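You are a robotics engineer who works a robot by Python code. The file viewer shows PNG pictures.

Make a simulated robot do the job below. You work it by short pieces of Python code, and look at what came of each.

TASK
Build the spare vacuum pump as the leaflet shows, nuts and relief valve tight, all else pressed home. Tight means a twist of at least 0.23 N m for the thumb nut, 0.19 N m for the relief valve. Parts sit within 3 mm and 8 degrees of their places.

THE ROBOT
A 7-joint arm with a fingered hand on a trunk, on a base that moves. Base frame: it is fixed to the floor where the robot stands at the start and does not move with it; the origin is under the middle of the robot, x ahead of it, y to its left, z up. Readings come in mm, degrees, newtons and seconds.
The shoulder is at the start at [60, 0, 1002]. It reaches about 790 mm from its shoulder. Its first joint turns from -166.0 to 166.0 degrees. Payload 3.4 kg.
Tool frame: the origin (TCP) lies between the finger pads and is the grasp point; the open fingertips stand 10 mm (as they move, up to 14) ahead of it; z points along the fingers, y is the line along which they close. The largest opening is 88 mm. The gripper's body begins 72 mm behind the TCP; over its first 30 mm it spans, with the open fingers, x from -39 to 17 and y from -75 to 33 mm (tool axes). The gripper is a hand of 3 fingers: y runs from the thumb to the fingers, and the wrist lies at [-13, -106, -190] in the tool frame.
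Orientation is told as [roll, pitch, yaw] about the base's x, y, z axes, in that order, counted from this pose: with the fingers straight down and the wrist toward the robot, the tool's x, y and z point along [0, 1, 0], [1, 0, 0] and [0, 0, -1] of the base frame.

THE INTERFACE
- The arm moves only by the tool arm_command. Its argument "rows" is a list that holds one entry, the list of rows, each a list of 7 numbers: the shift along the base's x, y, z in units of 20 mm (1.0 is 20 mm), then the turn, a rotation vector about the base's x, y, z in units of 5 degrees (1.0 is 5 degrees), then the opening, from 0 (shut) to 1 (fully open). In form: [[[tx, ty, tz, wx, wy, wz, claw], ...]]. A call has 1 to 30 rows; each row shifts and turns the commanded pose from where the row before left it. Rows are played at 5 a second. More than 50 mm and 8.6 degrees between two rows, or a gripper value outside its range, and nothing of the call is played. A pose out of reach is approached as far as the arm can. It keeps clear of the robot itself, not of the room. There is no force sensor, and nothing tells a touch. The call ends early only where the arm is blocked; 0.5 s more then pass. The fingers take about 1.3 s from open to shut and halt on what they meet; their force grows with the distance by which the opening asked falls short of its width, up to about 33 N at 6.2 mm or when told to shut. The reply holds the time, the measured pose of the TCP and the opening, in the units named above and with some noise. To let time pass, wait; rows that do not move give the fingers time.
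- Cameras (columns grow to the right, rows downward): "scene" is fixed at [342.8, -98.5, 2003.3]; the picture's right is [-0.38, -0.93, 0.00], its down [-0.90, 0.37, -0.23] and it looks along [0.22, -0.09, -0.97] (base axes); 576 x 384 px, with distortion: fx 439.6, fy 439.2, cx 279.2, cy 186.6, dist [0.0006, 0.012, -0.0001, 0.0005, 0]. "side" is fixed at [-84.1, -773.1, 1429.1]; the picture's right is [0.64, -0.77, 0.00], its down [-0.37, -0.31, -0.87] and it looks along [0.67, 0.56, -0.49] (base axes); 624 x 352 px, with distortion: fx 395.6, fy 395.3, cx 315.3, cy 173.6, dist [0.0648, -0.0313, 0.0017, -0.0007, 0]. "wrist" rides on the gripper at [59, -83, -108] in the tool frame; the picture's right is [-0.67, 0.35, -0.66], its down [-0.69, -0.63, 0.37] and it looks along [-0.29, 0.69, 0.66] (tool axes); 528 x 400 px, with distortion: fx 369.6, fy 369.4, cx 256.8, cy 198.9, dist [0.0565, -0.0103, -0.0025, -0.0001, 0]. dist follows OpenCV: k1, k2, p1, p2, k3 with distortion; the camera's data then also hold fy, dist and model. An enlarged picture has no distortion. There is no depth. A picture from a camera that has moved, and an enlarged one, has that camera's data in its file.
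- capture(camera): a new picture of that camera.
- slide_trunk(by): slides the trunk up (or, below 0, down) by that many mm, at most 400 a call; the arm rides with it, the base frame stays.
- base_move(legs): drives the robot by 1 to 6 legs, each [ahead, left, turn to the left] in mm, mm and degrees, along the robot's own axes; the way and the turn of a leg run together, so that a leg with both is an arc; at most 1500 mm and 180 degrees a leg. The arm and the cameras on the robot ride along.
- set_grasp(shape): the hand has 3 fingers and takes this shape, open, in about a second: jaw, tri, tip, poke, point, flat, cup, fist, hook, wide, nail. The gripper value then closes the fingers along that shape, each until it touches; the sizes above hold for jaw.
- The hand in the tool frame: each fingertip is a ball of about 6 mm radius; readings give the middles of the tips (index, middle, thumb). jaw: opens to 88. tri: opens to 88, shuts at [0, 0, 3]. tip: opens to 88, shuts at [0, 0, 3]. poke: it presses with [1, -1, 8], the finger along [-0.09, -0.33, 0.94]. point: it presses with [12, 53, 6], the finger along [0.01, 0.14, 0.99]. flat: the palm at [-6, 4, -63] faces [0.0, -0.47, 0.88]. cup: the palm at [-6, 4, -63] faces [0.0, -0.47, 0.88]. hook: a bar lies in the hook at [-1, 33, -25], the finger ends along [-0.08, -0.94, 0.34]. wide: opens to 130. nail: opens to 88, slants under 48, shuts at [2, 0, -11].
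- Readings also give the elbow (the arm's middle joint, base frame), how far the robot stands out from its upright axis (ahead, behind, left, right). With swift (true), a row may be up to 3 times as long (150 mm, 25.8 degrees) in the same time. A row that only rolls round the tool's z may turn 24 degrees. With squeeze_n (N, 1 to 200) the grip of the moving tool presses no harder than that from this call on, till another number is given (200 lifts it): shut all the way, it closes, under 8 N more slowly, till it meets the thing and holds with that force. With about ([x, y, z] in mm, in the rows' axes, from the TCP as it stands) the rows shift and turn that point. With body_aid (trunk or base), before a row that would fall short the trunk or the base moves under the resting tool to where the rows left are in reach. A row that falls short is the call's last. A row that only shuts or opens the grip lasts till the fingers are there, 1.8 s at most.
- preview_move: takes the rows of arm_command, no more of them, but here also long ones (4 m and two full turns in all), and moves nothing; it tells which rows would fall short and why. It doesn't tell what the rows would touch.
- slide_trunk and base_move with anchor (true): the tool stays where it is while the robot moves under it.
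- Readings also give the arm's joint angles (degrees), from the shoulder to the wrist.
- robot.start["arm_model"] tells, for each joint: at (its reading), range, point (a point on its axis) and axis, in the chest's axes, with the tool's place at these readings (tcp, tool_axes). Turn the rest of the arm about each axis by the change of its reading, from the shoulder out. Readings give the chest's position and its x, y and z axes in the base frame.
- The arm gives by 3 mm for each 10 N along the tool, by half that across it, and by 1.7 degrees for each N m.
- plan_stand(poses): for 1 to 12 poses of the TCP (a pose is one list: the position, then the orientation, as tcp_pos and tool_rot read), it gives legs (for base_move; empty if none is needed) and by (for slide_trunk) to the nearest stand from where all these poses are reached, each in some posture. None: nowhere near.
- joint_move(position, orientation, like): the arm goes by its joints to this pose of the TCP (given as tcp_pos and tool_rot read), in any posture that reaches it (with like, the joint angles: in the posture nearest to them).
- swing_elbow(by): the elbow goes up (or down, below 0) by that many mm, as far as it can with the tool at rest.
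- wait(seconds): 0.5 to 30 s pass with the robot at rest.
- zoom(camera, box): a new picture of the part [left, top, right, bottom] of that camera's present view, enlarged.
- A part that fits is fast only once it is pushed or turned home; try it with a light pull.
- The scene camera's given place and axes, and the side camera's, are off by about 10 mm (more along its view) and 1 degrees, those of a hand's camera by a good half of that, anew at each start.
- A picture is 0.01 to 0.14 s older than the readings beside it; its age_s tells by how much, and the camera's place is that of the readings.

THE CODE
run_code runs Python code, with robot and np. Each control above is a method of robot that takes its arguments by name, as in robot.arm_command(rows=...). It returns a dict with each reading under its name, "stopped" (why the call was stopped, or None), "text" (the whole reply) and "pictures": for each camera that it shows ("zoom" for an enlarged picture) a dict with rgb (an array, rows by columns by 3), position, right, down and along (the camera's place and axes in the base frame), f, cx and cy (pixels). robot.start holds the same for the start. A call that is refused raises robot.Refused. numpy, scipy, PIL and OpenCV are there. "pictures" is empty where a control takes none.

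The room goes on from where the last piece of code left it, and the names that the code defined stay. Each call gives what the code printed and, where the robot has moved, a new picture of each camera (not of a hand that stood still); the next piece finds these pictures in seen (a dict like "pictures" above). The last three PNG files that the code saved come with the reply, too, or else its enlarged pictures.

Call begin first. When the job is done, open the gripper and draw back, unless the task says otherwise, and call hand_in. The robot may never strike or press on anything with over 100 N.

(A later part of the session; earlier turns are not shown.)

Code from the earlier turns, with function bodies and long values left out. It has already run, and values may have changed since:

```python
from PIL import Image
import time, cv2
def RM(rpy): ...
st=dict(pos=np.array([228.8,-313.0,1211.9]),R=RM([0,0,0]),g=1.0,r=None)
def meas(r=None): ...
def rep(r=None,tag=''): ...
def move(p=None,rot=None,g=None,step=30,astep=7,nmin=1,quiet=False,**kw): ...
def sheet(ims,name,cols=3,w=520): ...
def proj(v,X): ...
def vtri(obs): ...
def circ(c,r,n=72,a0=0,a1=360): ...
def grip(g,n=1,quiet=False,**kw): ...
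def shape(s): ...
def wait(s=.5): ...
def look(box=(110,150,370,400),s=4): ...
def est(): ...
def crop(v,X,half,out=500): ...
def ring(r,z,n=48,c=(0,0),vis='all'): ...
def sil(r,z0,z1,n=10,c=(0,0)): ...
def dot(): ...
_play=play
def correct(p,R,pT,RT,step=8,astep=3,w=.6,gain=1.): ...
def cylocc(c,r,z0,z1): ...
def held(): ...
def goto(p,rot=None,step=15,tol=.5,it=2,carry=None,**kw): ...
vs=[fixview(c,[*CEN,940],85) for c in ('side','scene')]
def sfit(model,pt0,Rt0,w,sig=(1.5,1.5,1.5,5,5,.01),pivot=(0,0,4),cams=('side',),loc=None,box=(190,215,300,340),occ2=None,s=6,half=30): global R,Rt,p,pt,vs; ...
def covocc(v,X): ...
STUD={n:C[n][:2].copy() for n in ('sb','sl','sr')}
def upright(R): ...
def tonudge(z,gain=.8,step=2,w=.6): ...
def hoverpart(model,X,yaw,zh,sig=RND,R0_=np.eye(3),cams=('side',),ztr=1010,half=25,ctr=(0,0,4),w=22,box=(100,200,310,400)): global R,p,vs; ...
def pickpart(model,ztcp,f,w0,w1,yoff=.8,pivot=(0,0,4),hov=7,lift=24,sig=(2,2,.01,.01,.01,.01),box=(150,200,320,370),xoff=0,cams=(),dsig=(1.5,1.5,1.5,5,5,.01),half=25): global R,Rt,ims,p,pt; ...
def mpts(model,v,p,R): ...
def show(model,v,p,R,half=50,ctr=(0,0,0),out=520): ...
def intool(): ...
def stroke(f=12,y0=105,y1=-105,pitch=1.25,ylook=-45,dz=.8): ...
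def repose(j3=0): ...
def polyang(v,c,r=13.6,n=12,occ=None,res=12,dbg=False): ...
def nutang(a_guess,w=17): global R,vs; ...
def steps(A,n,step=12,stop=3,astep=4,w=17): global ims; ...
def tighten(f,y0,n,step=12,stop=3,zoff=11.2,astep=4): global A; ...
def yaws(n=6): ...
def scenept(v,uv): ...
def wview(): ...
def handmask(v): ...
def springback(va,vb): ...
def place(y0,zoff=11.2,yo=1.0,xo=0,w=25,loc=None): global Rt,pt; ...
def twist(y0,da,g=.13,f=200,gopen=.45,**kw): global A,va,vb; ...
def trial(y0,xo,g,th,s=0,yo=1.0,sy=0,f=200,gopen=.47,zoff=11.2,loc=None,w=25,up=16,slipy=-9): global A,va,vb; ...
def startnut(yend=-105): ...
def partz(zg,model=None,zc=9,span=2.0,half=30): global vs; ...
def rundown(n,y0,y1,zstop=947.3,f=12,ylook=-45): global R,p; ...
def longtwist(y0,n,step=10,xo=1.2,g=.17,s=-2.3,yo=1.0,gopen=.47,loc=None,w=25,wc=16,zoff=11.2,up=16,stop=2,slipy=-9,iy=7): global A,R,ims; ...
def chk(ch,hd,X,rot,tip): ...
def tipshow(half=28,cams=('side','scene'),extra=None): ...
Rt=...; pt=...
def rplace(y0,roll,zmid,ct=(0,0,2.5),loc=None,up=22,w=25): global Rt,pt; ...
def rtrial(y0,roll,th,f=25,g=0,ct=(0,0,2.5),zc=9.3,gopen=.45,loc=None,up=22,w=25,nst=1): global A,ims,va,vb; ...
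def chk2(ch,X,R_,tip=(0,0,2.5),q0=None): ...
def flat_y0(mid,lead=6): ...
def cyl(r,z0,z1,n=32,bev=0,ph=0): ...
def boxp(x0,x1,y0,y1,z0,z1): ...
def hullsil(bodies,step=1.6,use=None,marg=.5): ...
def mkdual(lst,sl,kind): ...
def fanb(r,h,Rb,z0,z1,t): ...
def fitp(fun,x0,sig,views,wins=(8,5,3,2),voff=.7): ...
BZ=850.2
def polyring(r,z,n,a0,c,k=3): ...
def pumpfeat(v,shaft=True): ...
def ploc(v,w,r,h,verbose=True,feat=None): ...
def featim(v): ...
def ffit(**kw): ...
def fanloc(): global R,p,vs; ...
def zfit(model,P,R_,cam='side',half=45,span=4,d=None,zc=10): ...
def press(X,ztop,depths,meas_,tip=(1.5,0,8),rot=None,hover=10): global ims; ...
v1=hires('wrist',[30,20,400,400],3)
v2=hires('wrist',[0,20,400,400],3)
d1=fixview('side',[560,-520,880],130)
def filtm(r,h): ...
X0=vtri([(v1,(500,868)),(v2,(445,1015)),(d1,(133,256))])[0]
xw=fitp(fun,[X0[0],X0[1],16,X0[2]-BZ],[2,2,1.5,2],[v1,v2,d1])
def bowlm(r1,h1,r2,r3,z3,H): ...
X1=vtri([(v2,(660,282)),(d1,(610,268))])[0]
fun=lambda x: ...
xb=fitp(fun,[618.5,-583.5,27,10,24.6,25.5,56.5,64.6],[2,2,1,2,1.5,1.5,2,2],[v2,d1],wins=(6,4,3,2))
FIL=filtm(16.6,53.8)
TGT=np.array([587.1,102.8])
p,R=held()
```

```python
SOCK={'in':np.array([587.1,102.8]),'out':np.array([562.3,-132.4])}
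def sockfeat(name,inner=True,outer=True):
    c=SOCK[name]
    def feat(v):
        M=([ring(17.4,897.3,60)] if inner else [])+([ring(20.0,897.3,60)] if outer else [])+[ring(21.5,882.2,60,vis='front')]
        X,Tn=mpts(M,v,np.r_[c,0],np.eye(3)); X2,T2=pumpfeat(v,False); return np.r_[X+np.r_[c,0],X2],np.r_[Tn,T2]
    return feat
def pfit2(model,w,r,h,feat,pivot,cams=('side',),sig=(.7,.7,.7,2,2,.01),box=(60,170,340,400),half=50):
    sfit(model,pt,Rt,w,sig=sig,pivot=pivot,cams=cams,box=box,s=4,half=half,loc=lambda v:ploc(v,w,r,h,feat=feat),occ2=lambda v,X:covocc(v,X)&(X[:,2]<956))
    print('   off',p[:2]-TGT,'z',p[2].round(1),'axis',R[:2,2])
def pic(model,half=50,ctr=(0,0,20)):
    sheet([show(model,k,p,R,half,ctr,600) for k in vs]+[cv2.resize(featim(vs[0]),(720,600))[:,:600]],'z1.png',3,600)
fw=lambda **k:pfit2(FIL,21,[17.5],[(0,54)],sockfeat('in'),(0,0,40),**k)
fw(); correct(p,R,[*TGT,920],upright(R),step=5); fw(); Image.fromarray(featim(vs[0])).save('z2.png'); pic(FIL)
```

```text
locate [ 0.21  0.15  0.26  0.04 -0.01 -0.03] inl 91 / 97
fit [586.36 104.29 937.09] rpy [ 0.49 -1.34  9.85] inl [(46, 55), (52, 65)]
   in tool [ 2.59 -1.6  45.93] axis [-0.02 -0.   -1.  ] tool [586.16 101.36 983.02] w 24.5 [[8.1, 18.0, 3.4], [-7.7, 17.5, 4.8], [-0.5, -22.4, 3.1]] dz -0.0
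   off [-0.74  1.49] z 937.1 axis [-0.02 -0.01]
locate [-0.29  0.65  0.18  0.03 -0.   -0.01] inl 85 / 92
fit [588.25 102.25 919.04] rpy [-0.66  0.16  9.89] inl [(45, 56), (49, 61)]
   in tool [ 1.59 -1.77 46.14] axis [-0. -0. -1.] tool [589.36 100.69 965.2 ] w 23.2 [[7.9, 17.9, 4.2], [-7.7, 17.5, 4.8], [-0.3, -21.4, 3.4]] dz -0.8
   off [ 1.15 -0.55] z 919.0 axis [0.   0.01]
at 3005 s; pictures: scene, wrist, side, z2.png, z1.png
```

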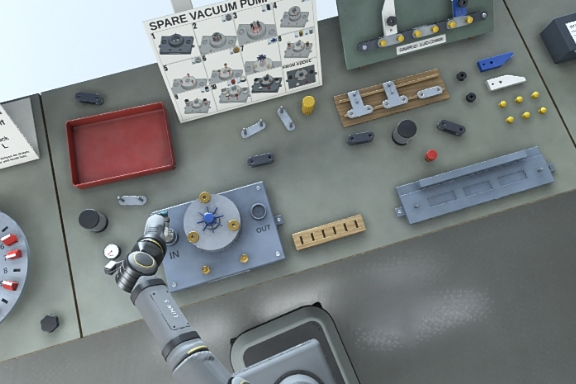

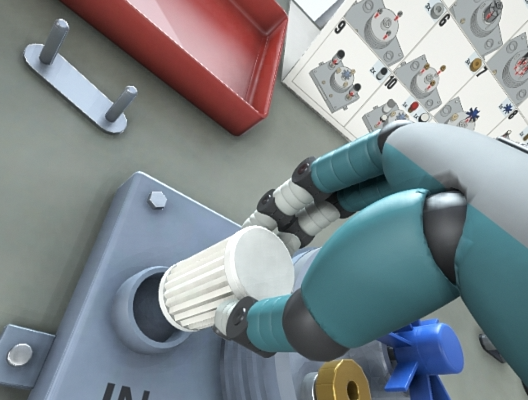

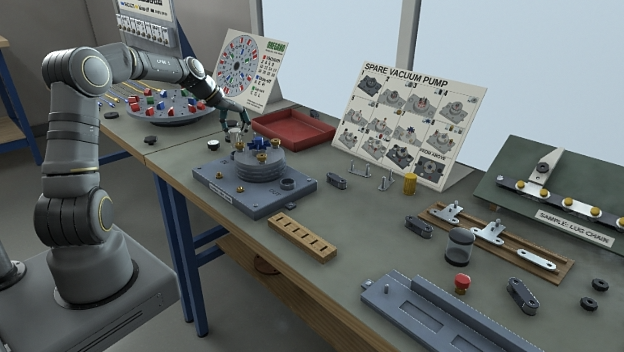

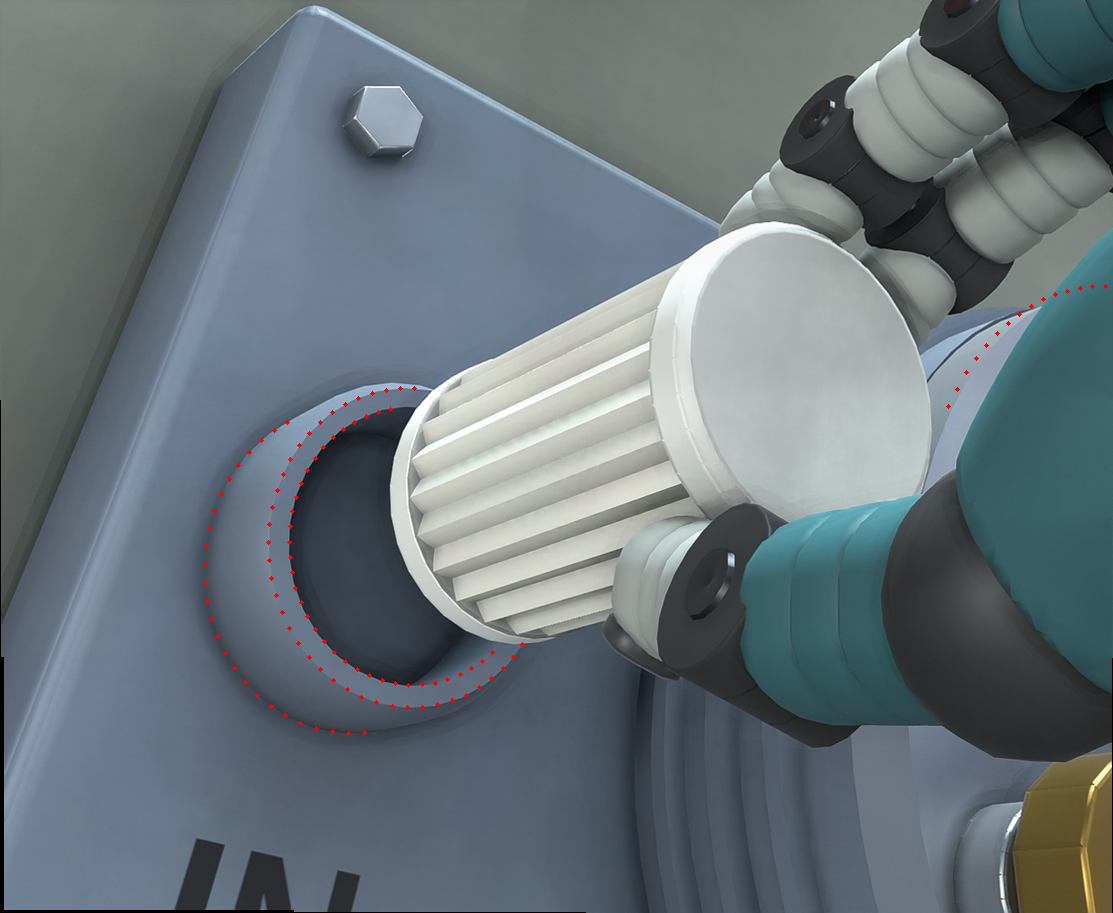

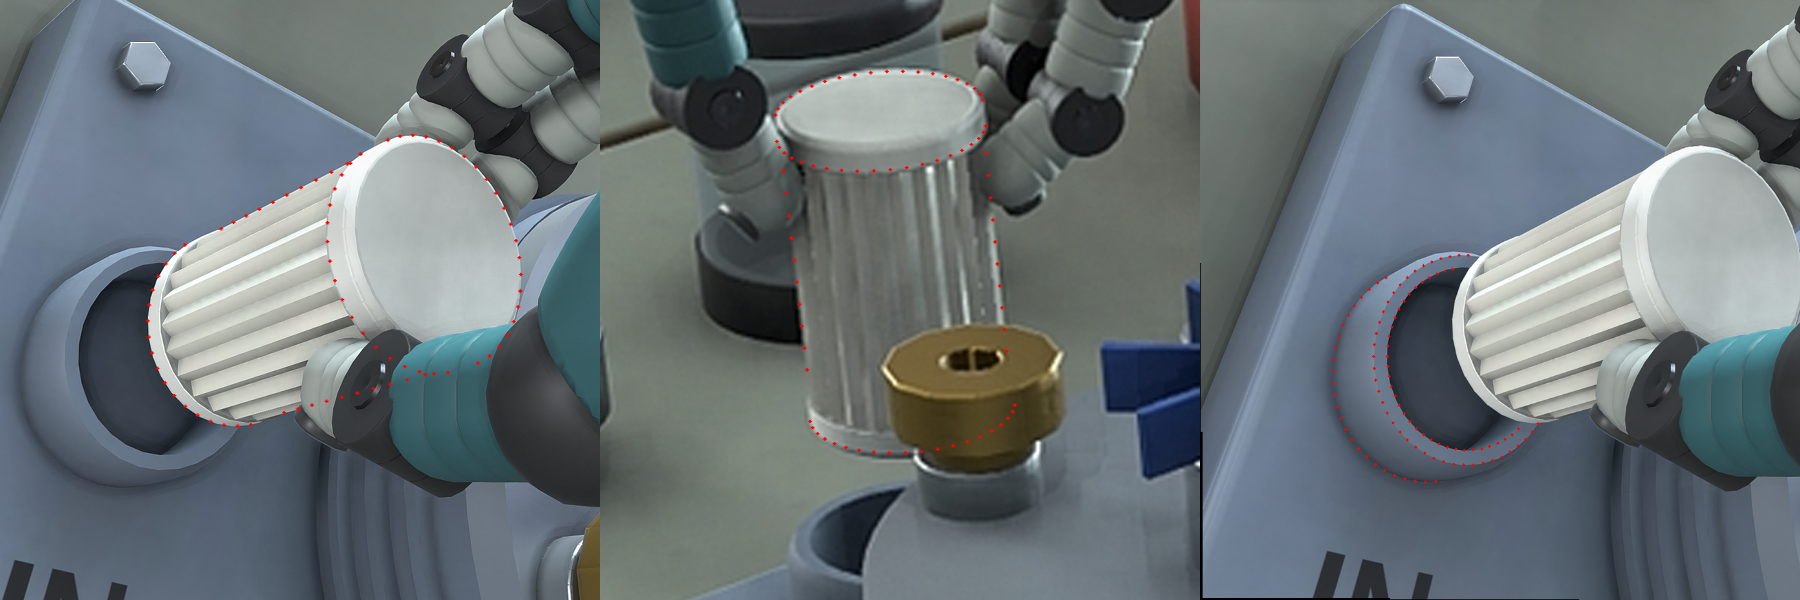

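```python
tonudge(908,.8,step=4); fw(); tonudge(900.5,.7,step=3); fw()
if np.linalg.norm(p[:2]-TGT)>.5: tonudge(900,.7); fw()
pic(FIL)
```

```text
locate [-0.53  0.01  0.51  0.01  0.03  0.  ] inl 83 / 89
fit [587.26 103.3  908.24] rpy [-0.67  0.21  9.93] inl [(46, 56), (52, 61)]
   in tool [ 1.57 -1.77 46.16] axis [-0. -0. -1.] tool [588.4  101.75 954.42] w 23.2 [[7.9, 17.9, 4.2], [-7.7, 17.5, 4.8], [-0.3, -21.4, 3.4]] dz -0.5
   off [0.16 0.5 ] z 908.2 axis [0.   0.01]
locate [0.05 0.27 0.34 0.02 0.01 0.  ] inl 76 / 83
fit [587.45 102.58 900.86] rpy [-0.69  0.2   9.93] inl [(45, 56), (52, 65)]
   in tool [ 1.55 -1.76 46.22] axis [-0. -0. -1.] tool [588.55 101.1  947.1 ] w 23.2 [[7.9, 17.9, 4.2], [-7.7, 17.5, 4.8], [-0.3, -21.4, 3.4]] dz -0.1
   off [ 0.35 -0.22] z 900.9 axis [0.   0.01]
at 3009 s; pictures: scene, wrist, side, z1.png
```

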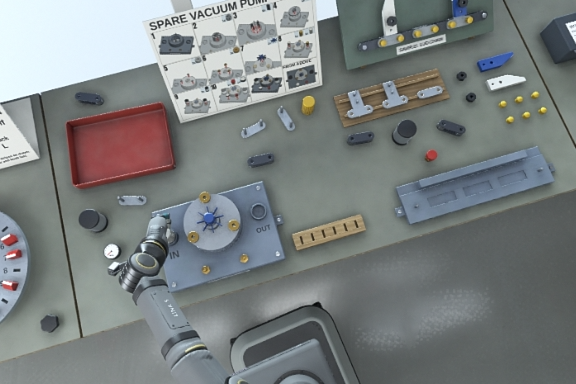

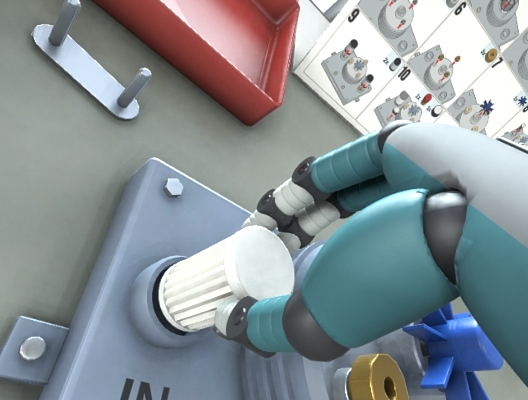

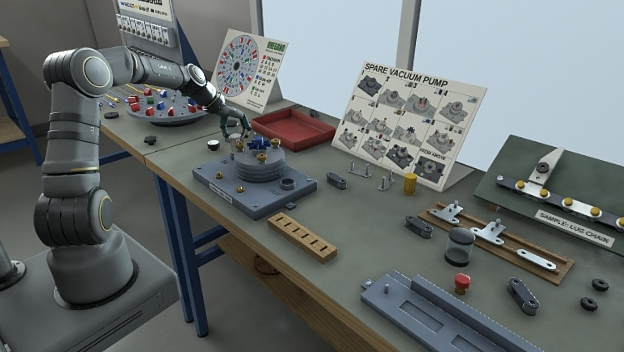

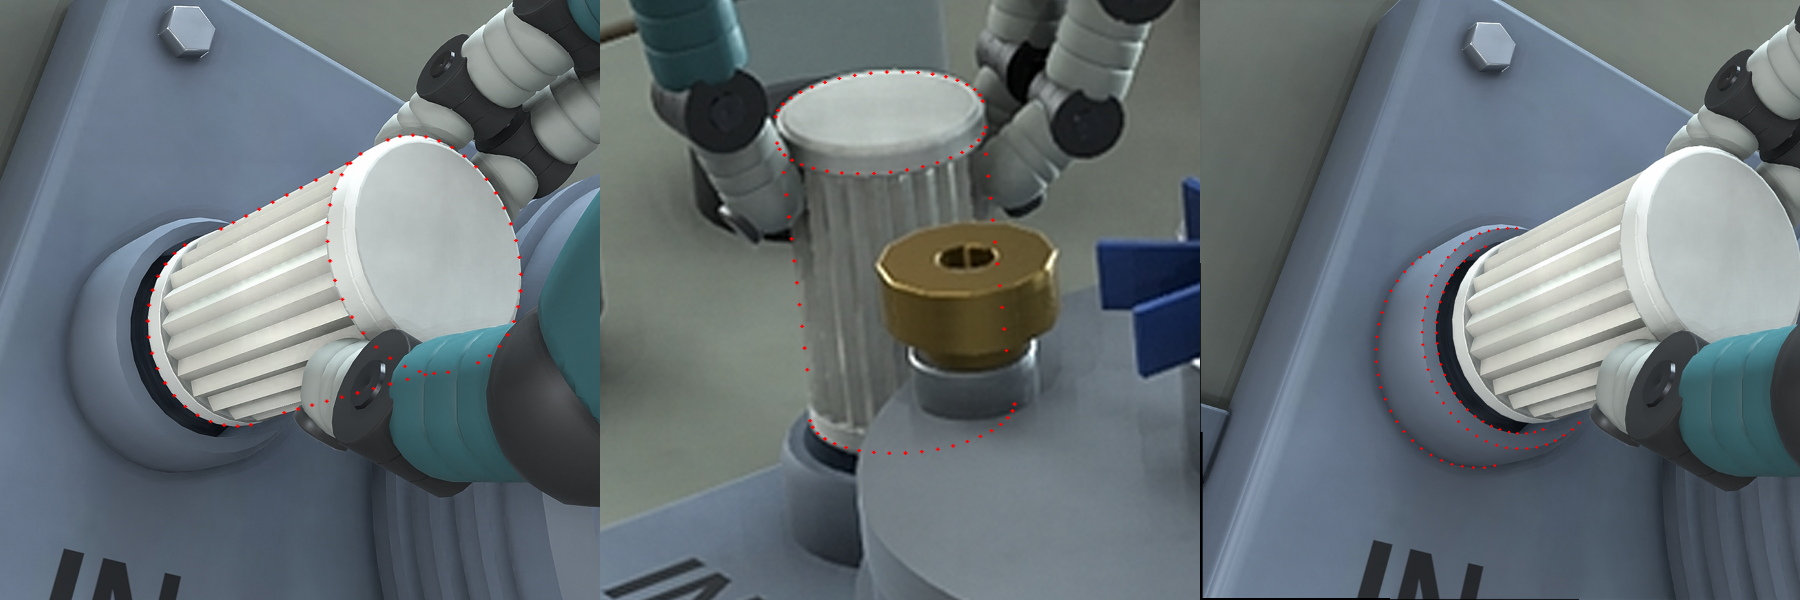

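```python
EXO=[cylocc(SOCK['in'],20.5,882,897.3),cylocc(STUD['sl'],14.5,947,961),cylocc(STUD['sr'],14.5,947,961)]
def pfit2(model,w,r,h,feat,pivot,cams=('side',),sig=(.7,.7,.7,2,2,.01),box=(60,170,340,400),half=50):
    sfit(model,pt,Rt,w,sig=sig,pivot=pivot,cams=cams,box=box,s=4,half=half,loc=lambda v:ploc(v,w,r,h,feat=feat,verbose=False),occ2=lambda v,X:np.any([covocc(v,X)&(X[:,2]<956)]+[o(v,X) for o in EXO],0))
    print('   off',p[:2]-TGT,'z',p[2].round(1),'axis',R[:2,2])
def insert(fit,zs,gain=.4):
    for z in zs:
        tonudge(z,gain); fit()
        if p[2]>z+1.3 or np.linalg.norm(R[:2,2])>.06: print('stopped at',p[2]); return False
    return True
insert(fw,(897.5,895,892,889)); pic(FIL)
```

```text
fit [587.29 102.91 896.96] rpy [-0.68  0.2   9.94] inl [(45, 56), (45, 57)]
   in tool [ 1.54 -1.74 46.2 ] axis [-0. -0. -1.] tool [588.39 101.41 943.18] w 23.2 [[7.9, 17.9, 4.2], [-7.7, 17.5, 4.8], [-0.3, -21.4, 3.4]] dz -0.7
   off [0.19 0.11] z 897.0 axis [0.   0.01]
fit [587.46 102.36 895.05] rpy [-0.77  0.03  9.89] inl [(32, 36), (36, 46)]
   in tool [ 1.5  -1.47 46.3 ] axis [-0.   -0.01 -1.  ] tool [588.35 101.   941.37] w 23.2 [[7.9, 17.9, 4.2], [-7.7, 17.5, 4.8], [-0.3, -21.4, 3.4]] dz -0.5
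   off [ 0.36 -0.44] z 895.1 axis [-0.    0.01]
fit [587.52 103.46 891.97] rpy [-0.25 -0.37  9.87] inl [(28, 37), (35, 46)]
   in tool [ 2.23 -1.39 45.84] axis [-0.01 -0.01 -1.  ] tool [588.03 101.49 937.84] w 25.0 [[7.0, 17.7, 2.9], [-6.9, 17.3, 4.1], [0.0, -22.7, 2.9]] dz -1.0
   off [0.42 0.66] z 892.0 axis [-0.01  0.  ]
fit [587.67 102.5  889.37] rpy [-0.79  0.03  9.92] inl [(31, 36), (34, 40)]
   in tool [ 1.67 -1.37 46.02] axis [-0. -0. -1.] tool [588.36 101.03 935.42] w 24.3 [[7.2, 17.2, 3.9], [-6.9, 17.3, 4.1], [0.0, -22.7, 2.9]] dz -0.4
   off [ 0.57 -0.3 ] z 889.4 axis [-0.    0.01]
at 3014 s; pictures: scene, wrist, side, z1.png
```

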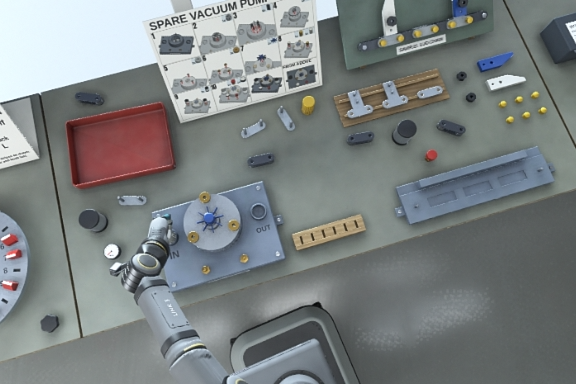

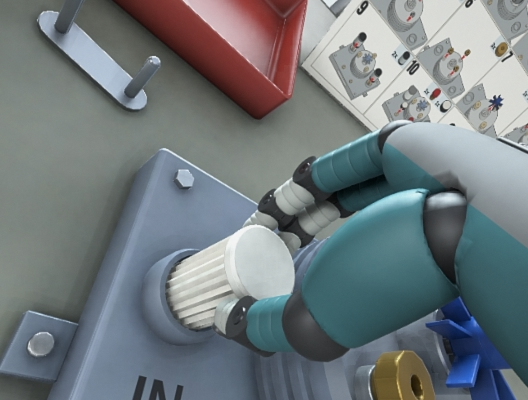

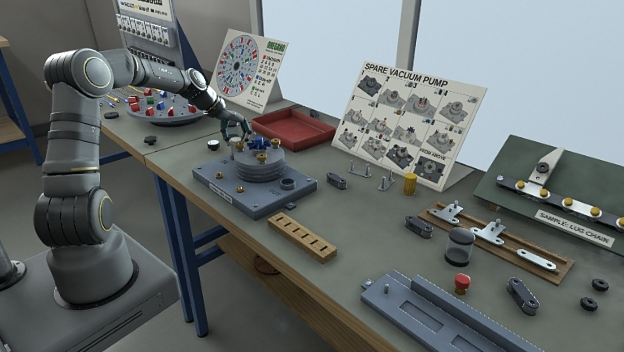

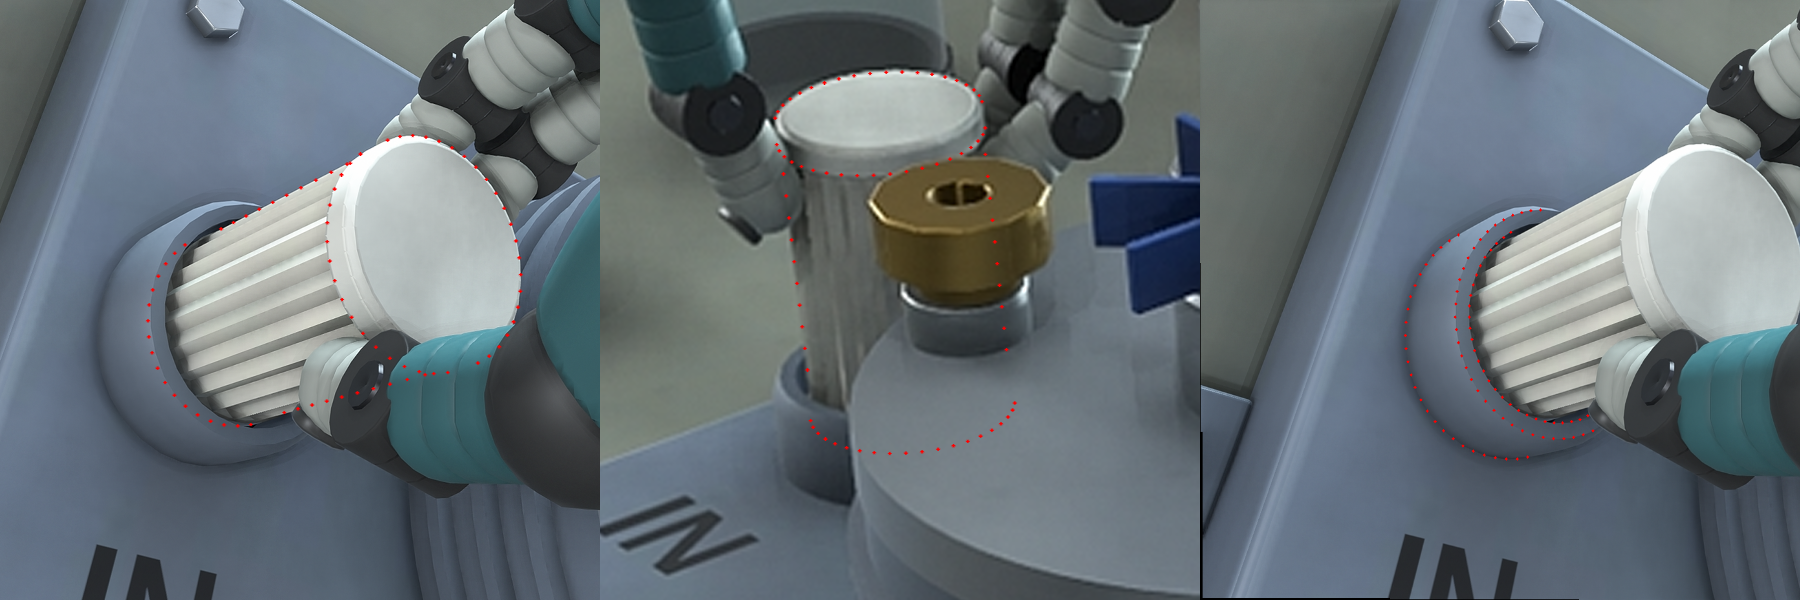

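```python
if insert(fw,(886.5,884,882,880),.3): print('not stopped')
tonudge(p[2]-2,0); fw(); pic(FIL)
```

```text
fit [586.98 101.75 886.41] rpy [-0.36  0.29  9.97] inl [(32, 36), (29, 34)]
   in tool [ 1.3  -1.61 45.86] axis [-0.01  0.   -1.  ] tool [588.06 100.51 932.29] w 24.8 [[7.2, 17.2, 3.9], [-6.9, 17.3, 4.1], [-0.7, -21.2, 2.3]] dz -0.7
   off [-0.12 -1.05] z 886.4 axis [0.   0.01]
fit [587.14 102.07 883.72] rpy [-0.65  0.44  9.88] inl [(32, 35), (33, 34)]
   in tool [ 1.19 -1.6  45.91] axis [-0.  0. -1.] tool [588.25 100.95 929.65] w 24.8 [[7.2, 17.2, 3.9], [-6.9, 17.3, 4.1], [-0.7, -21.2, 2.3]] dz -0.9
   off [ 0.04 -0.73] z 883.7 axis [0.01 0.01]
fit [587.27 102.52 883.46] rpy [-0.44 -0.42  9.93] inl [(30, 35), (30, 36)]
   in tool [ 1.99 -1.16 45.46] axis [-0.01 -0.01 -1.  ] tool [587.62 100.88 928.95] w 25.6 [[7.2, 17.2, 3.9], [-6.9, 17.3, 4.1], [0.5, -21.7, 2.0]] dz 0.1
   off [ 0.17 -0.28] z 883.5 axis [-0.01  0.01]
stopped at 883.4646709927077
fit [587.1  102.62 883.41] rpy [-0.27 -0.37  9.94] inl [(29, 33), (28, 36)]
   in tool [ 2.06 -1.13 45.17] axis [-0.01 -0.   -1.  ] tool [587.28 100.95 928.61] w 25.7 [[7.2, 17.2, 3.9], [-6.7, 17.5, 3.0], [0.5, -21.7, 2.0]] dz 1.8
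   off [ 0.   -0.18] z 883.4 axis [-0.01  0.  ]
at 3020 s; pictures: scene, wrist, side, z1.png
```

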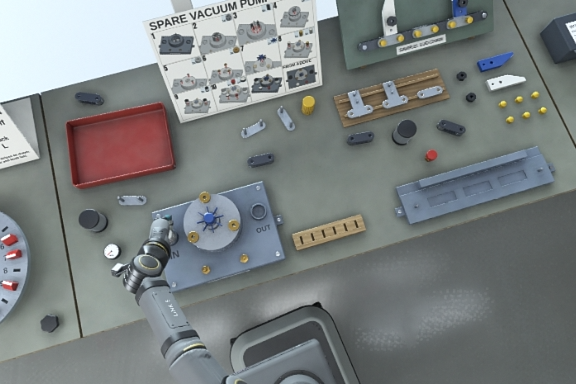

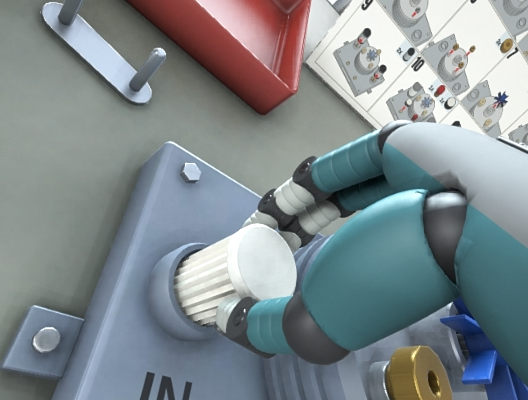

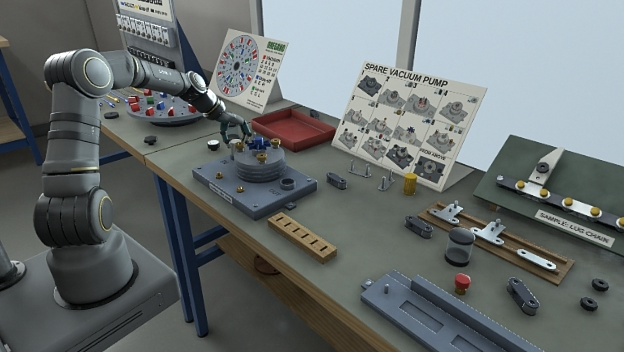

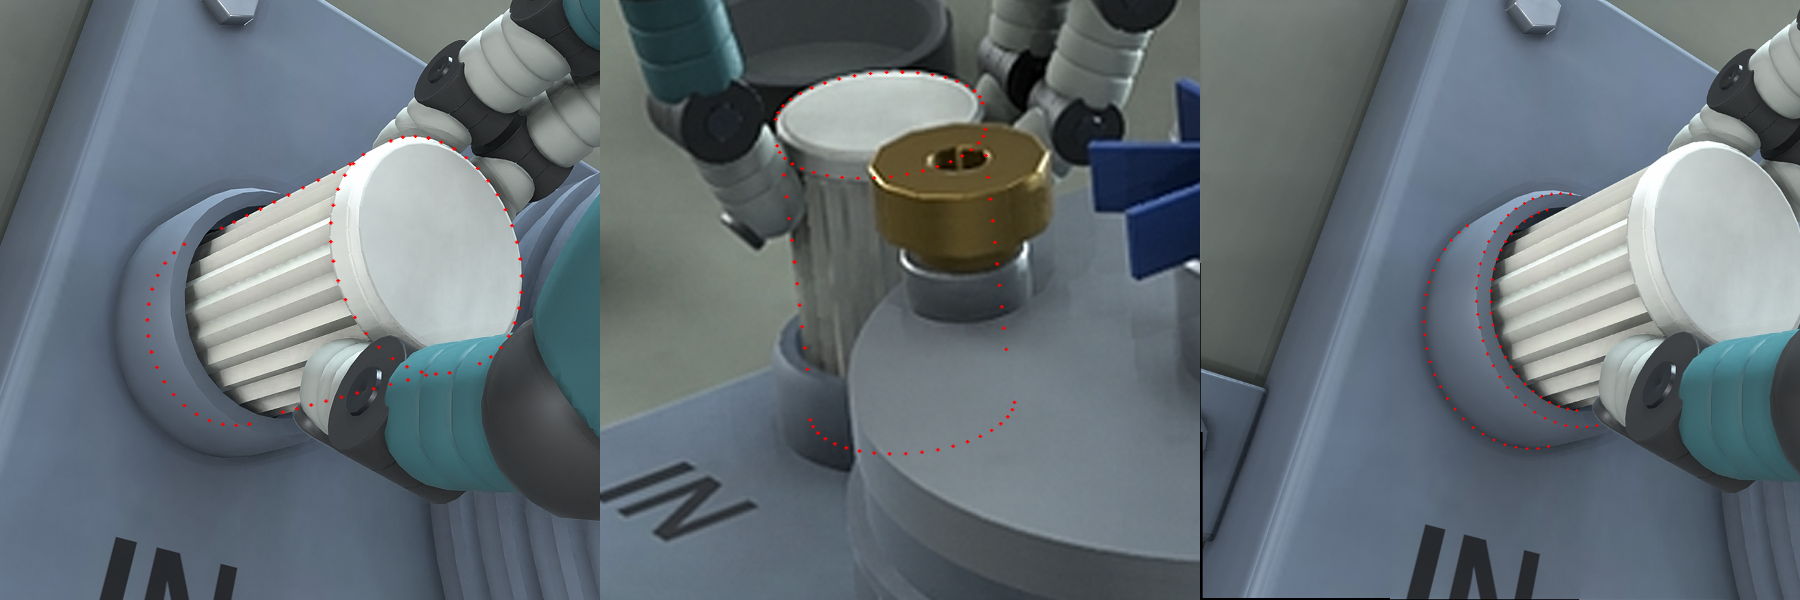

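```python
tonudge(p[2]-1.5,0); fw(); move(st['pos']+[0,0,3],quiet=True); grip(.55); wait(.5); move(st['pos']+[0,0,35],step=8,quiet=True); move([*TGT,1000],[0,0,-20],quiet=True); shape('poke'); wait(.5)
class M_(list): pass
FTOP=M_([ring(16.5,53.3,60,vis='back')])
Pw=np.r_[TGT,883.]
press(TGT,937,(0,2,4,5.5),lambda:zfit(FTOP,Pw,np.eye(3),zc=45))
```

```text
fit [587.18 102.75 883.42] rpy [-0.27 -0.27  9.95] inl [(29, 33), (31, 36)]
   in tool [ 1.86 -1.44 44.69] axis [-0.01 -0.   -1.  ] tool [587.71 101.12 928.14] w 26.4 [[7.2, 17.2, 3.9], [-6.7, 17.5, 3.0], [0.5, -21.7, 2.0]] dz 2.8
   off [ 0.08 -0.05] z 883.4 axis [-0.01  0.  ]
grip 0.55 w 47.2 [[7.4, 29.7, 4.2], [-6.9, 30.0, 3.7], [-0.8, -30.5, 1.6]]
poke 0.0 [[2.1, 4.3, 4.3], [-8.4, -1.9, -35.2], [9.8, 1.2, -30.7]]
goto [586.59 101.39 955.  ] at [586.7  101.6  954.67] [  0.1   -0.23 -19.56] cmd [586.97  99.35 954.17] w 0.0 J [-46, 23, -27, 92, -22, 41, 56]
before 883.9
depth 0 tool z 946.2 F 4 tip [2.1, 1.2, 3.6] xy [588.8 104.1] part z 883.85
depth 2 tool z 946.2 F 11 tip [2.3, 0.0, 3.1] xy [587.7 104.1] part z 884.3
depth 4 tool z 945.4 F 15 tip [1.6, 1.0, 2.7] xy [588.9 103. ] part z 884.3
depth 5.5 tool z 945.8 F 21 tip [1.7, -1.6, 2.4] xy [587.1 103.7] part z 884.0
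after 883.65
at 3038 s; pictures: scene, wrist, side, z1.png
```

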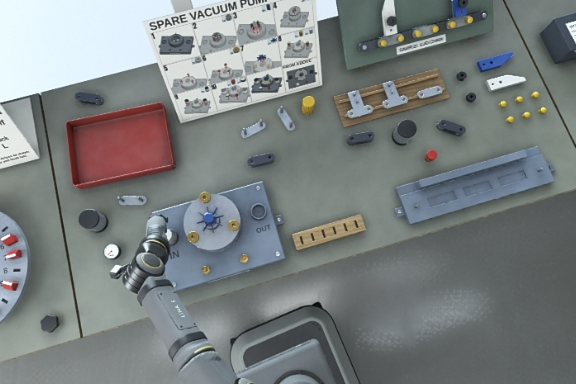

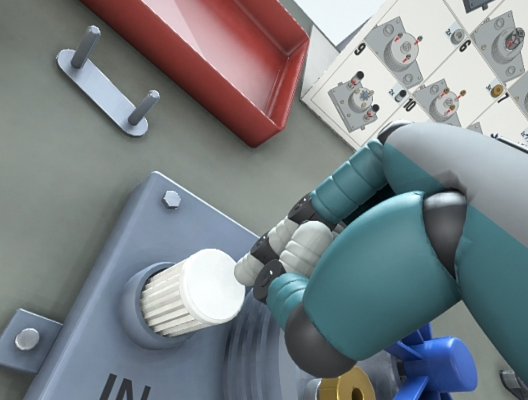

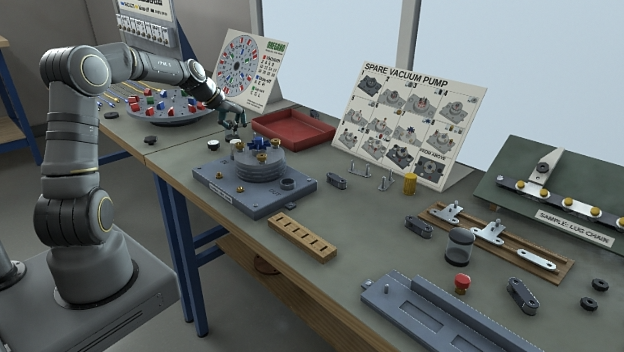

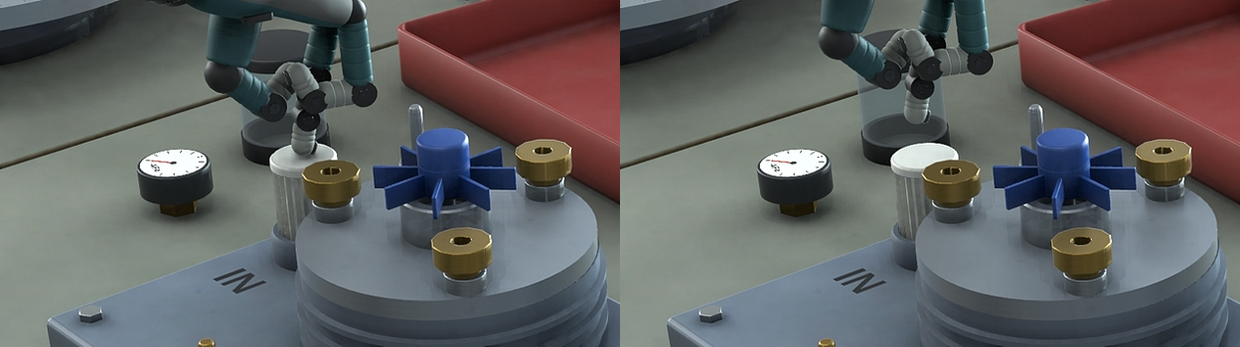

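```python
def pulltest(ztcp,gopen,meas_,yaw,yoff=.5,f=4,up=45,n=3):
    move([*TGT,max(st['pos'][2],ztcp+up)],quiet=True); shape('tri'); grip(gopen); wait(.5)
    R_=RM([0,0,yaw]); goto([*(TGT-yoff*R_[:2,1]),ztcp+16],R_,step=8,it=1,tol=.7)
    move(st['pos']+[0,0,-16],step=3,quiet=True); wait(.6); grip(0,squeeze_n=f); wait(.6); tp=est()[0]; d0=tp[2]-st['pos'][2]; print('part',meas_()[0],tp)
    for i in range(n):
        move(st['pos']+[0,0,1.2],step=1,quiet=True); wait(.6); z,d=meas_(); tp=est()[0]; print('part',z,'tool',tp[2].round(1),'pull N %.0f'%((d0-(tp[2]-st['pos'][2]))/.3),st['r']['grip_width'])
    Image.fromarray(d['rgb']).save('z1.png')
    move(st['pos']+[0,0,-1.2*n+.5],quiet=True); wait(.5); grip(gopen); wait(.5); move(st['pos']+[0,0,up],step=8,quiet=True); wait(.5); print('after',meas_()[0])
pulltest(930,.55,lambda:zfit(FTOP,Pw,np.eye(3),zc=45),-20)
```

```text
tri 80.2 [[7.0, 46.9, 2.5], [-8.0, 46.4, 4.4], [0.1, -46.8, 1.4]]
grip 0.55 w 48.2 [[8.1, 29.9, 2.4], [-9.0, 29.4, 3.2], [0.0, -31.1, 3.1]]
goto [586.63 102.97 946.  ] at [585.87 103.01 945.02] [  0.01  -0.24 -19.57] cmd [587.61 100.48 946.29] w 48.3 J [-46, 24, -27, 93, -22, 40, 57]
grip 0 w 28.3 [[7.6, 18.0, 2.2], [-9.1, 19.4, 2.8], [0.3, -22.6, 1.8]]
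part 884.15 [587.68 102.8  930.37]
part 884.55 tool 930.9 pull N 2 27.9
part 885.95 tool 932.2 pull N 2 27.9
part 886.65 tool 932.6 pull N 4 28.0
grip 0.55 w 47.0 [[6.8, 30.3, 4.2], [-8.0, 30.7, 3.9], [0.4, -30.7, 1.6]]
after 883.5
at 3058 s; pictures: scene, wrist, side, z1.png
```

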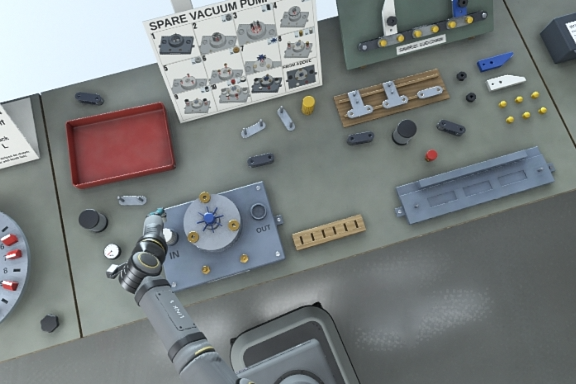

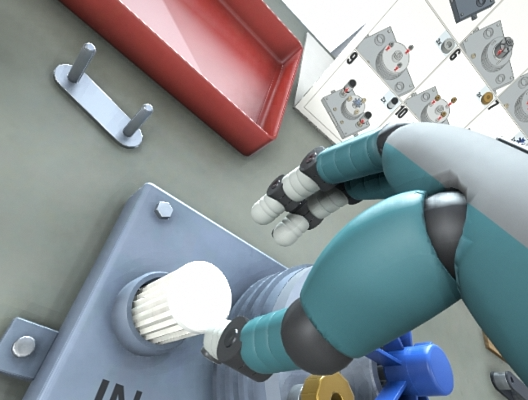

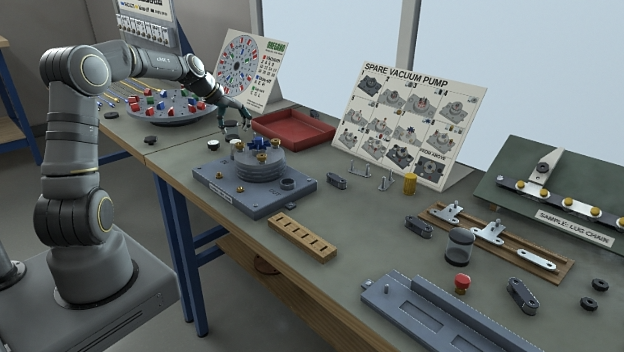

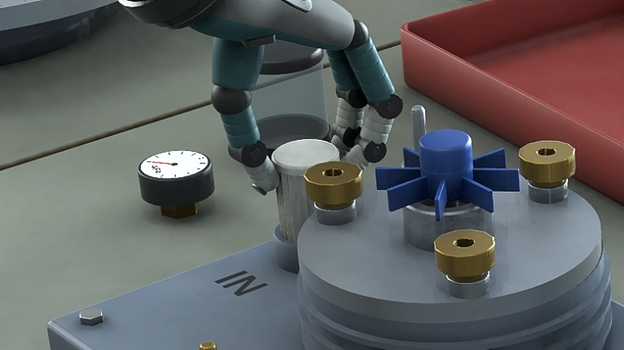

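```python
move([*TGT,1030],quiet=True); move([585,-150,1030],[0,0,-30],step=25,quiet=True); move([590,-175,960],[0,0,-50],step=15); wait()
va=look((20,160,340,400),4); ploc(va,30,[],[],feat=sockfeat('out')); 
move([600,-185,975],[0,0,10],step=15); wait(); vb=look((20,160,340,400),4); ploc(vb,30,[],[],feat=sockfeat('out'))
ims=[]
for k in (va,vb):
    c=crop(k,[*SOCK['out'],890],30,700); im=np.clip((c['rgb'].astype(float)/255)**.6*255,0,255).astype(np.uint8)
    for z,col in ((882.2,(255,0,0)),(897.3,(0,255,0))):
        for u in proj(c,circ([*SOCK['out'],z],17.4,40)[0]): cv2.circle(im,(int(round(u[0])),int(round(u[1]))),1,col,-1)
    ims.append(im)
sheet(ims,'z1.png',2,700)
```

```text
t 3063.8 pos [ 588.6 -171.4  959.7] rot [0.0, -0.1, -49.4] err [-1.4  3.6 -0.3] [-0.08 -0.06  0.6 ] w 47.3 J [-27, 24, -43, 93, -11, 40, 48] stop None
locate [ 0.02 -0.1  -0.14  0.05 -0.03  0.  ] inl 68 / 78
 t 3067.4 pos [ 599.6 -183.3  975.2] rot [0.2, -0.2, 10.4] err [-0.4  1.7  0.2] [ 0.23 -0.16  0.4 ] w 47.3 J [18, 22, -6, 87, 32, 44, -51] stop None
locate [-0.09  0.23 -0.38 -0.01  0.02  0.  ] inl 52 / 63
at 3068 s; pictures: scene, wrist, side, z1.png
```

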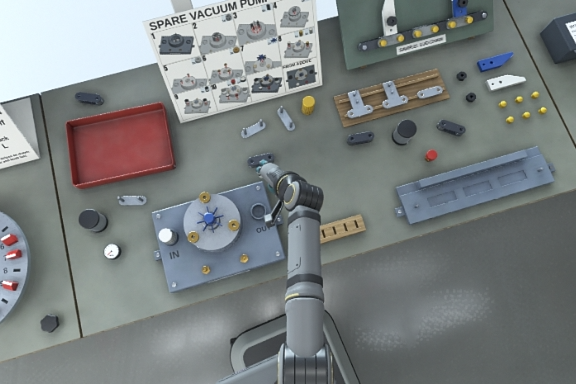

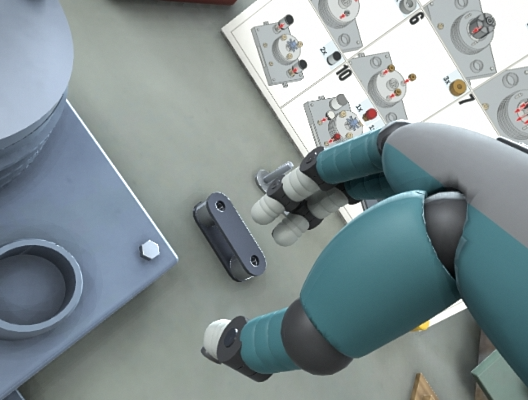

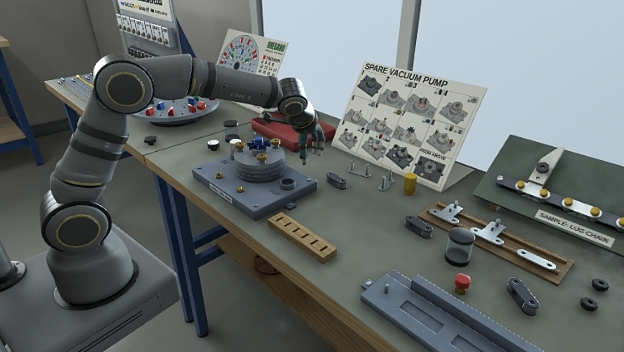

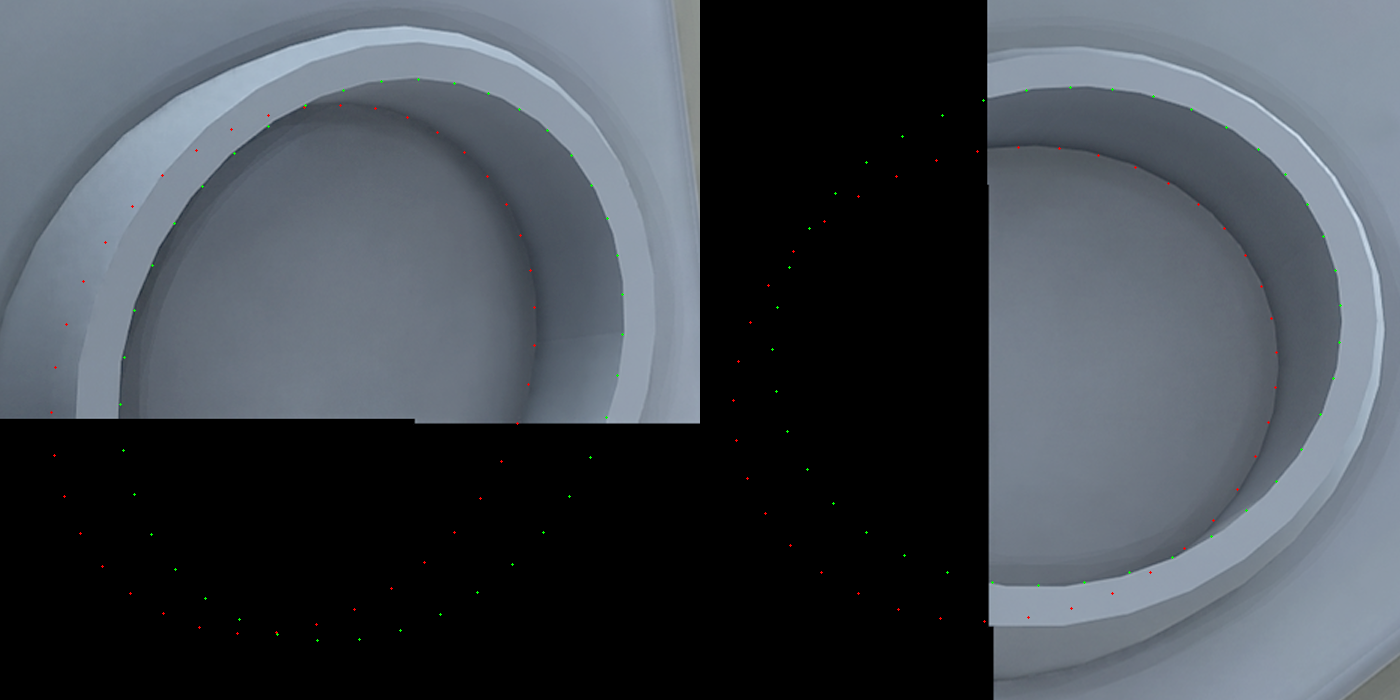

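```python
move([*st['pos'][:2],1035],quiet=True); TGT=SOCK['in']; move([*TGT,1035],[0,0,-20],step=25,quiet=True); move([*TGT,975],step=15,quiet=True); grip(0,squeeze_n=200); wait(.7); print(st['r']['fingertips'])
def play(rows,**kw):
    r=_play(rows,**kw); p_,R_=meas(r)
    if 'short' in r['text']: print('SHORT',st['pos'],r['text'][:600]); st['pos'],st['R']=p_,R_; raise RuntimeError('short')
    if np.linalg.norm(p_-st['pos'])>9: print('OFF',(p_-st['pos']).round(1),r['stopped'])
    return r
def press3(X,ztop,depths,meas_,tipz=9,hover=10):
    global ims
    R_=st['R']; ft=np.array(st['r']['fingertips']); tip=np.r_[((ft[0,:2]+ft[1,:2])/2+ft[2,:2])/2,tipz]; P=np.r_[X[:2],ztop]-R_@tip; ims=[]
    goto(P+[0,0,hover],R_,step=10,it=1,tol=.8); off=st['pos']-est()[0]; z0,d=meas_(); print('before',z0)
    for dp in depths:
        move(P+off-[0,0,dp],step=2,quiet=True); wait(.6); tp=est()[0]; z,d=meas_(); f=st['r']['fingertips']; F=(tp[2]-(P[2]-dp))/.3
        print('depth',dp,'tool',tp.round(1),'F %.0f'%F,f,'part z',z); ims.append(d['rgb'])
        if F>42 or st['r']['stopped']: break
    move(P+off+[0,0,hover+8],step=4,quiet=True); wait(.6); z,d=meas_(); print('after',z); ims.append(d['rgb']); sheet(ims[-2:],'z1.png',2,620); return z
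press3(TGT,937.2,(1,4,7,10,12),lambda:zfit(FTOP,Pw,np.eye(3),zc=45))
```

```text
grip 0 w 0.0 [[6.7, 1.8, 2.9], [-7.9, 0.9, 3.1], [-0.1, -4.2, 1.6]]
[[5.4, -4.0, 1.0], [-8.1, -8.3, -3.1], [0.1, 7.3, -2.6]]
goto [586.77 103.58 956.2 ] at [587.6  104.64 955.82] [ -0.14  -0.29 -19.65] cmd [588.42 100.45 958.  ] w 0.0 J [-32, 21, -10, 91, -32, 44, 62]
before 883.5
depth 1 tool [586.5 102.4 947.3] F 7 [[5.7, -2.5, 1.0], [-8.1, -8.3, -3.1], [0.1, 7.3, -2.6]] part z 883.45
depth 4 tool [587.2 101.5 944.1] F 6 [[5.9, -4.3, 0.5], [-8.1, -8.3, -3.1], [0.1, 7.3, -2.6]] part z 883.45
depth 7 tool [586.5 102.  943.4] F 14 [[5.9, -4.3, 0.5], [-8.1, -8.3, -3.1], [0.1, 7.3, -2.6]] part z 881.9
depth 10 tool [586.4 102.8 943.2] F 23 [[5.9, -4.3, 0.5], [-8.1, -8.3, -3.1], [0.1, 7.3, -2.6]] part z 881.85
depth 12 tool [587.2 103.2 942.7] F 28 [[5.3, -5.7, -0.2], [-8.1, -8.3, -3.1], [0.1, 7.3, -2.6]] part z 884.2
after 883.55
at 3089 s; pictures: scene, wrist, side, z1.png
```

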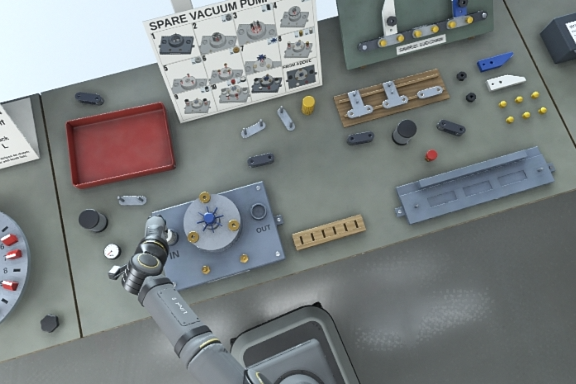

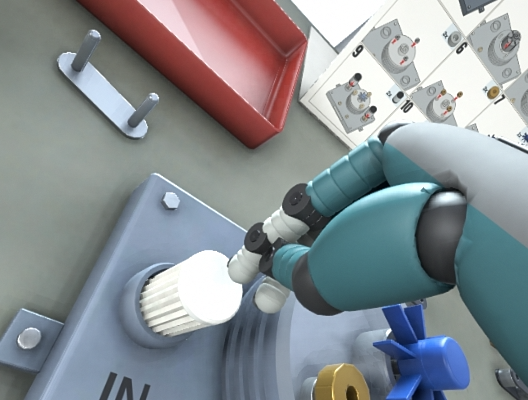

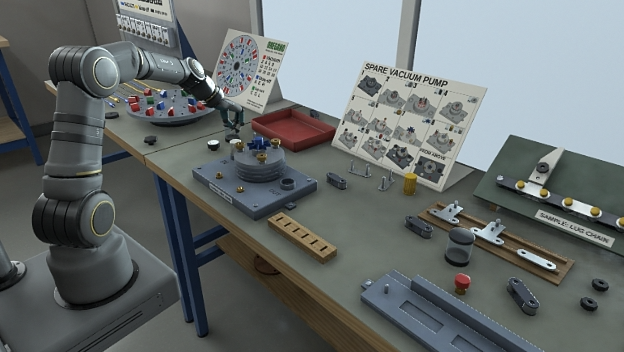

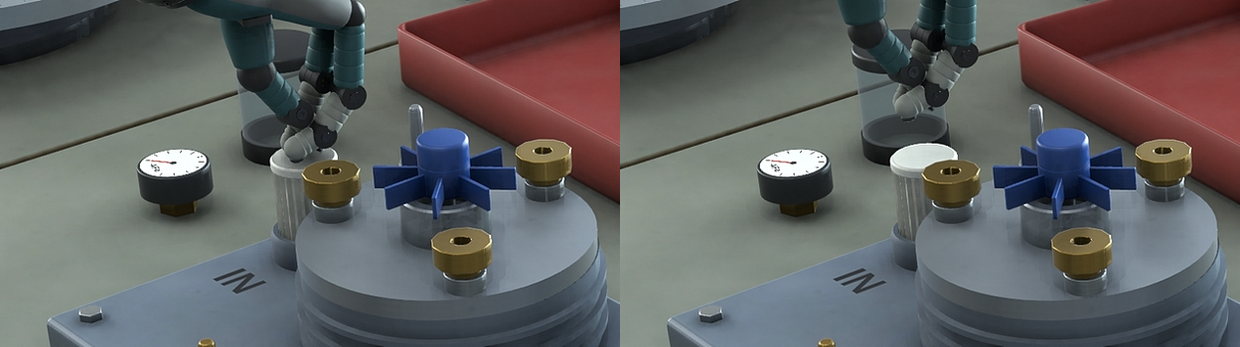

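```python
press3(TGT,937.2,(6,10,13,15,17),lambda:zfit(FTOP,Pw,np.eye(3),zc=45)); i_=ims[-2]
pulltest(930,.55,lambda:zfit(FTOP,Pw,np.eye(3),zc=45),-20,f=3); Image.fromarray(i_).save('z2.png')
```

```text
goto [586.63 103.4  956.2 ] at [587.32 103.29 956.16] [ -0.24  -0.27 -19.55] cmd [588.74 100.48 956.14] w 0.0 J [-32, 21, -10, 91, -32, 44, 62]
before 883.55
depth 6 tool [587.  103.1 944.1] F 13 [[5.5, -4.5, -0.3], [-8.1, -8.3, -3.1], [0.1, 7.3, -2.6]] part z 881.95
depth 10 tool [588.1 104.  943.8] F 25 [[6.6, -4.9, -0.1], [-8.1, -8.3, -3.1], [0.1, 7.3, -2.6]] part z 884.05
OFF [ 0.2  3.9 10.2] None
depth 13 tool [588.5 104.5 943.5] F 34 [[4.9, -5.5, 0.9], [-8.1, -8.3, -3.1], [0.1, 7.3, -2.6]] part z 881.8
OFF [ 0.7  3.8 11.9] None
depth 15 tool [588.2 104.1 943.3] F 40 [[4.5, -6.5, 0.0], [-8.1, -8.3, -3.1], [0.1, 7.3, -2.6]] part z 884.0
OFF [ 1.4  3.4 13.9] None
depth 17 tool [589.  103.9 943. ] F 46 [[4.8, -6.0, -1.0], [-8.1, -8.3, -3.1], [0.1, 7.3, -2.6]] part z 884.2
after 883.5
tri 82.4 [[8.2, 46.6, 3.6], [-6.7, 46.0, 3.7], [-0.4, -48.3, 1.5]]
grip 0.55 w 48.1 [[7.3, 30.6, 2.8], [-6.9, 30.1, 3.8], [0.0, -31.5, 3.4]]
goto [586.63 102.97 946.  ] at [586.61 102.87 946.08] [ -0.13  -0.25 -19.57] cmd [587.85 100.31 946.1 ] w 48.7 J [-33, 22, -10, 92, -32, 42, 64]
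grip 0 w 27.4 [[7.1, 18.4, 2.3], [-7.3, 19.1, 2.9], [0.5, -21.8, 2.8]]
part 883.75 [587.04 103.68 930.1 ]
part 884.45 tool 930.6 pull N 2 27.6
part 885.85 tool 932.7 pull N -1 27.6
part 886.15 tool 933.0 pull N 2 27.6
grip 0.55 w 47.3 [[6.9, 30.6, 3.6], [-6.3, 30.6, 4.4], [-0.4, -30.6, 2.6]]
after 883.6
at 3121 s; pictures: scene, wrist, side, z1.png, z2.png
```

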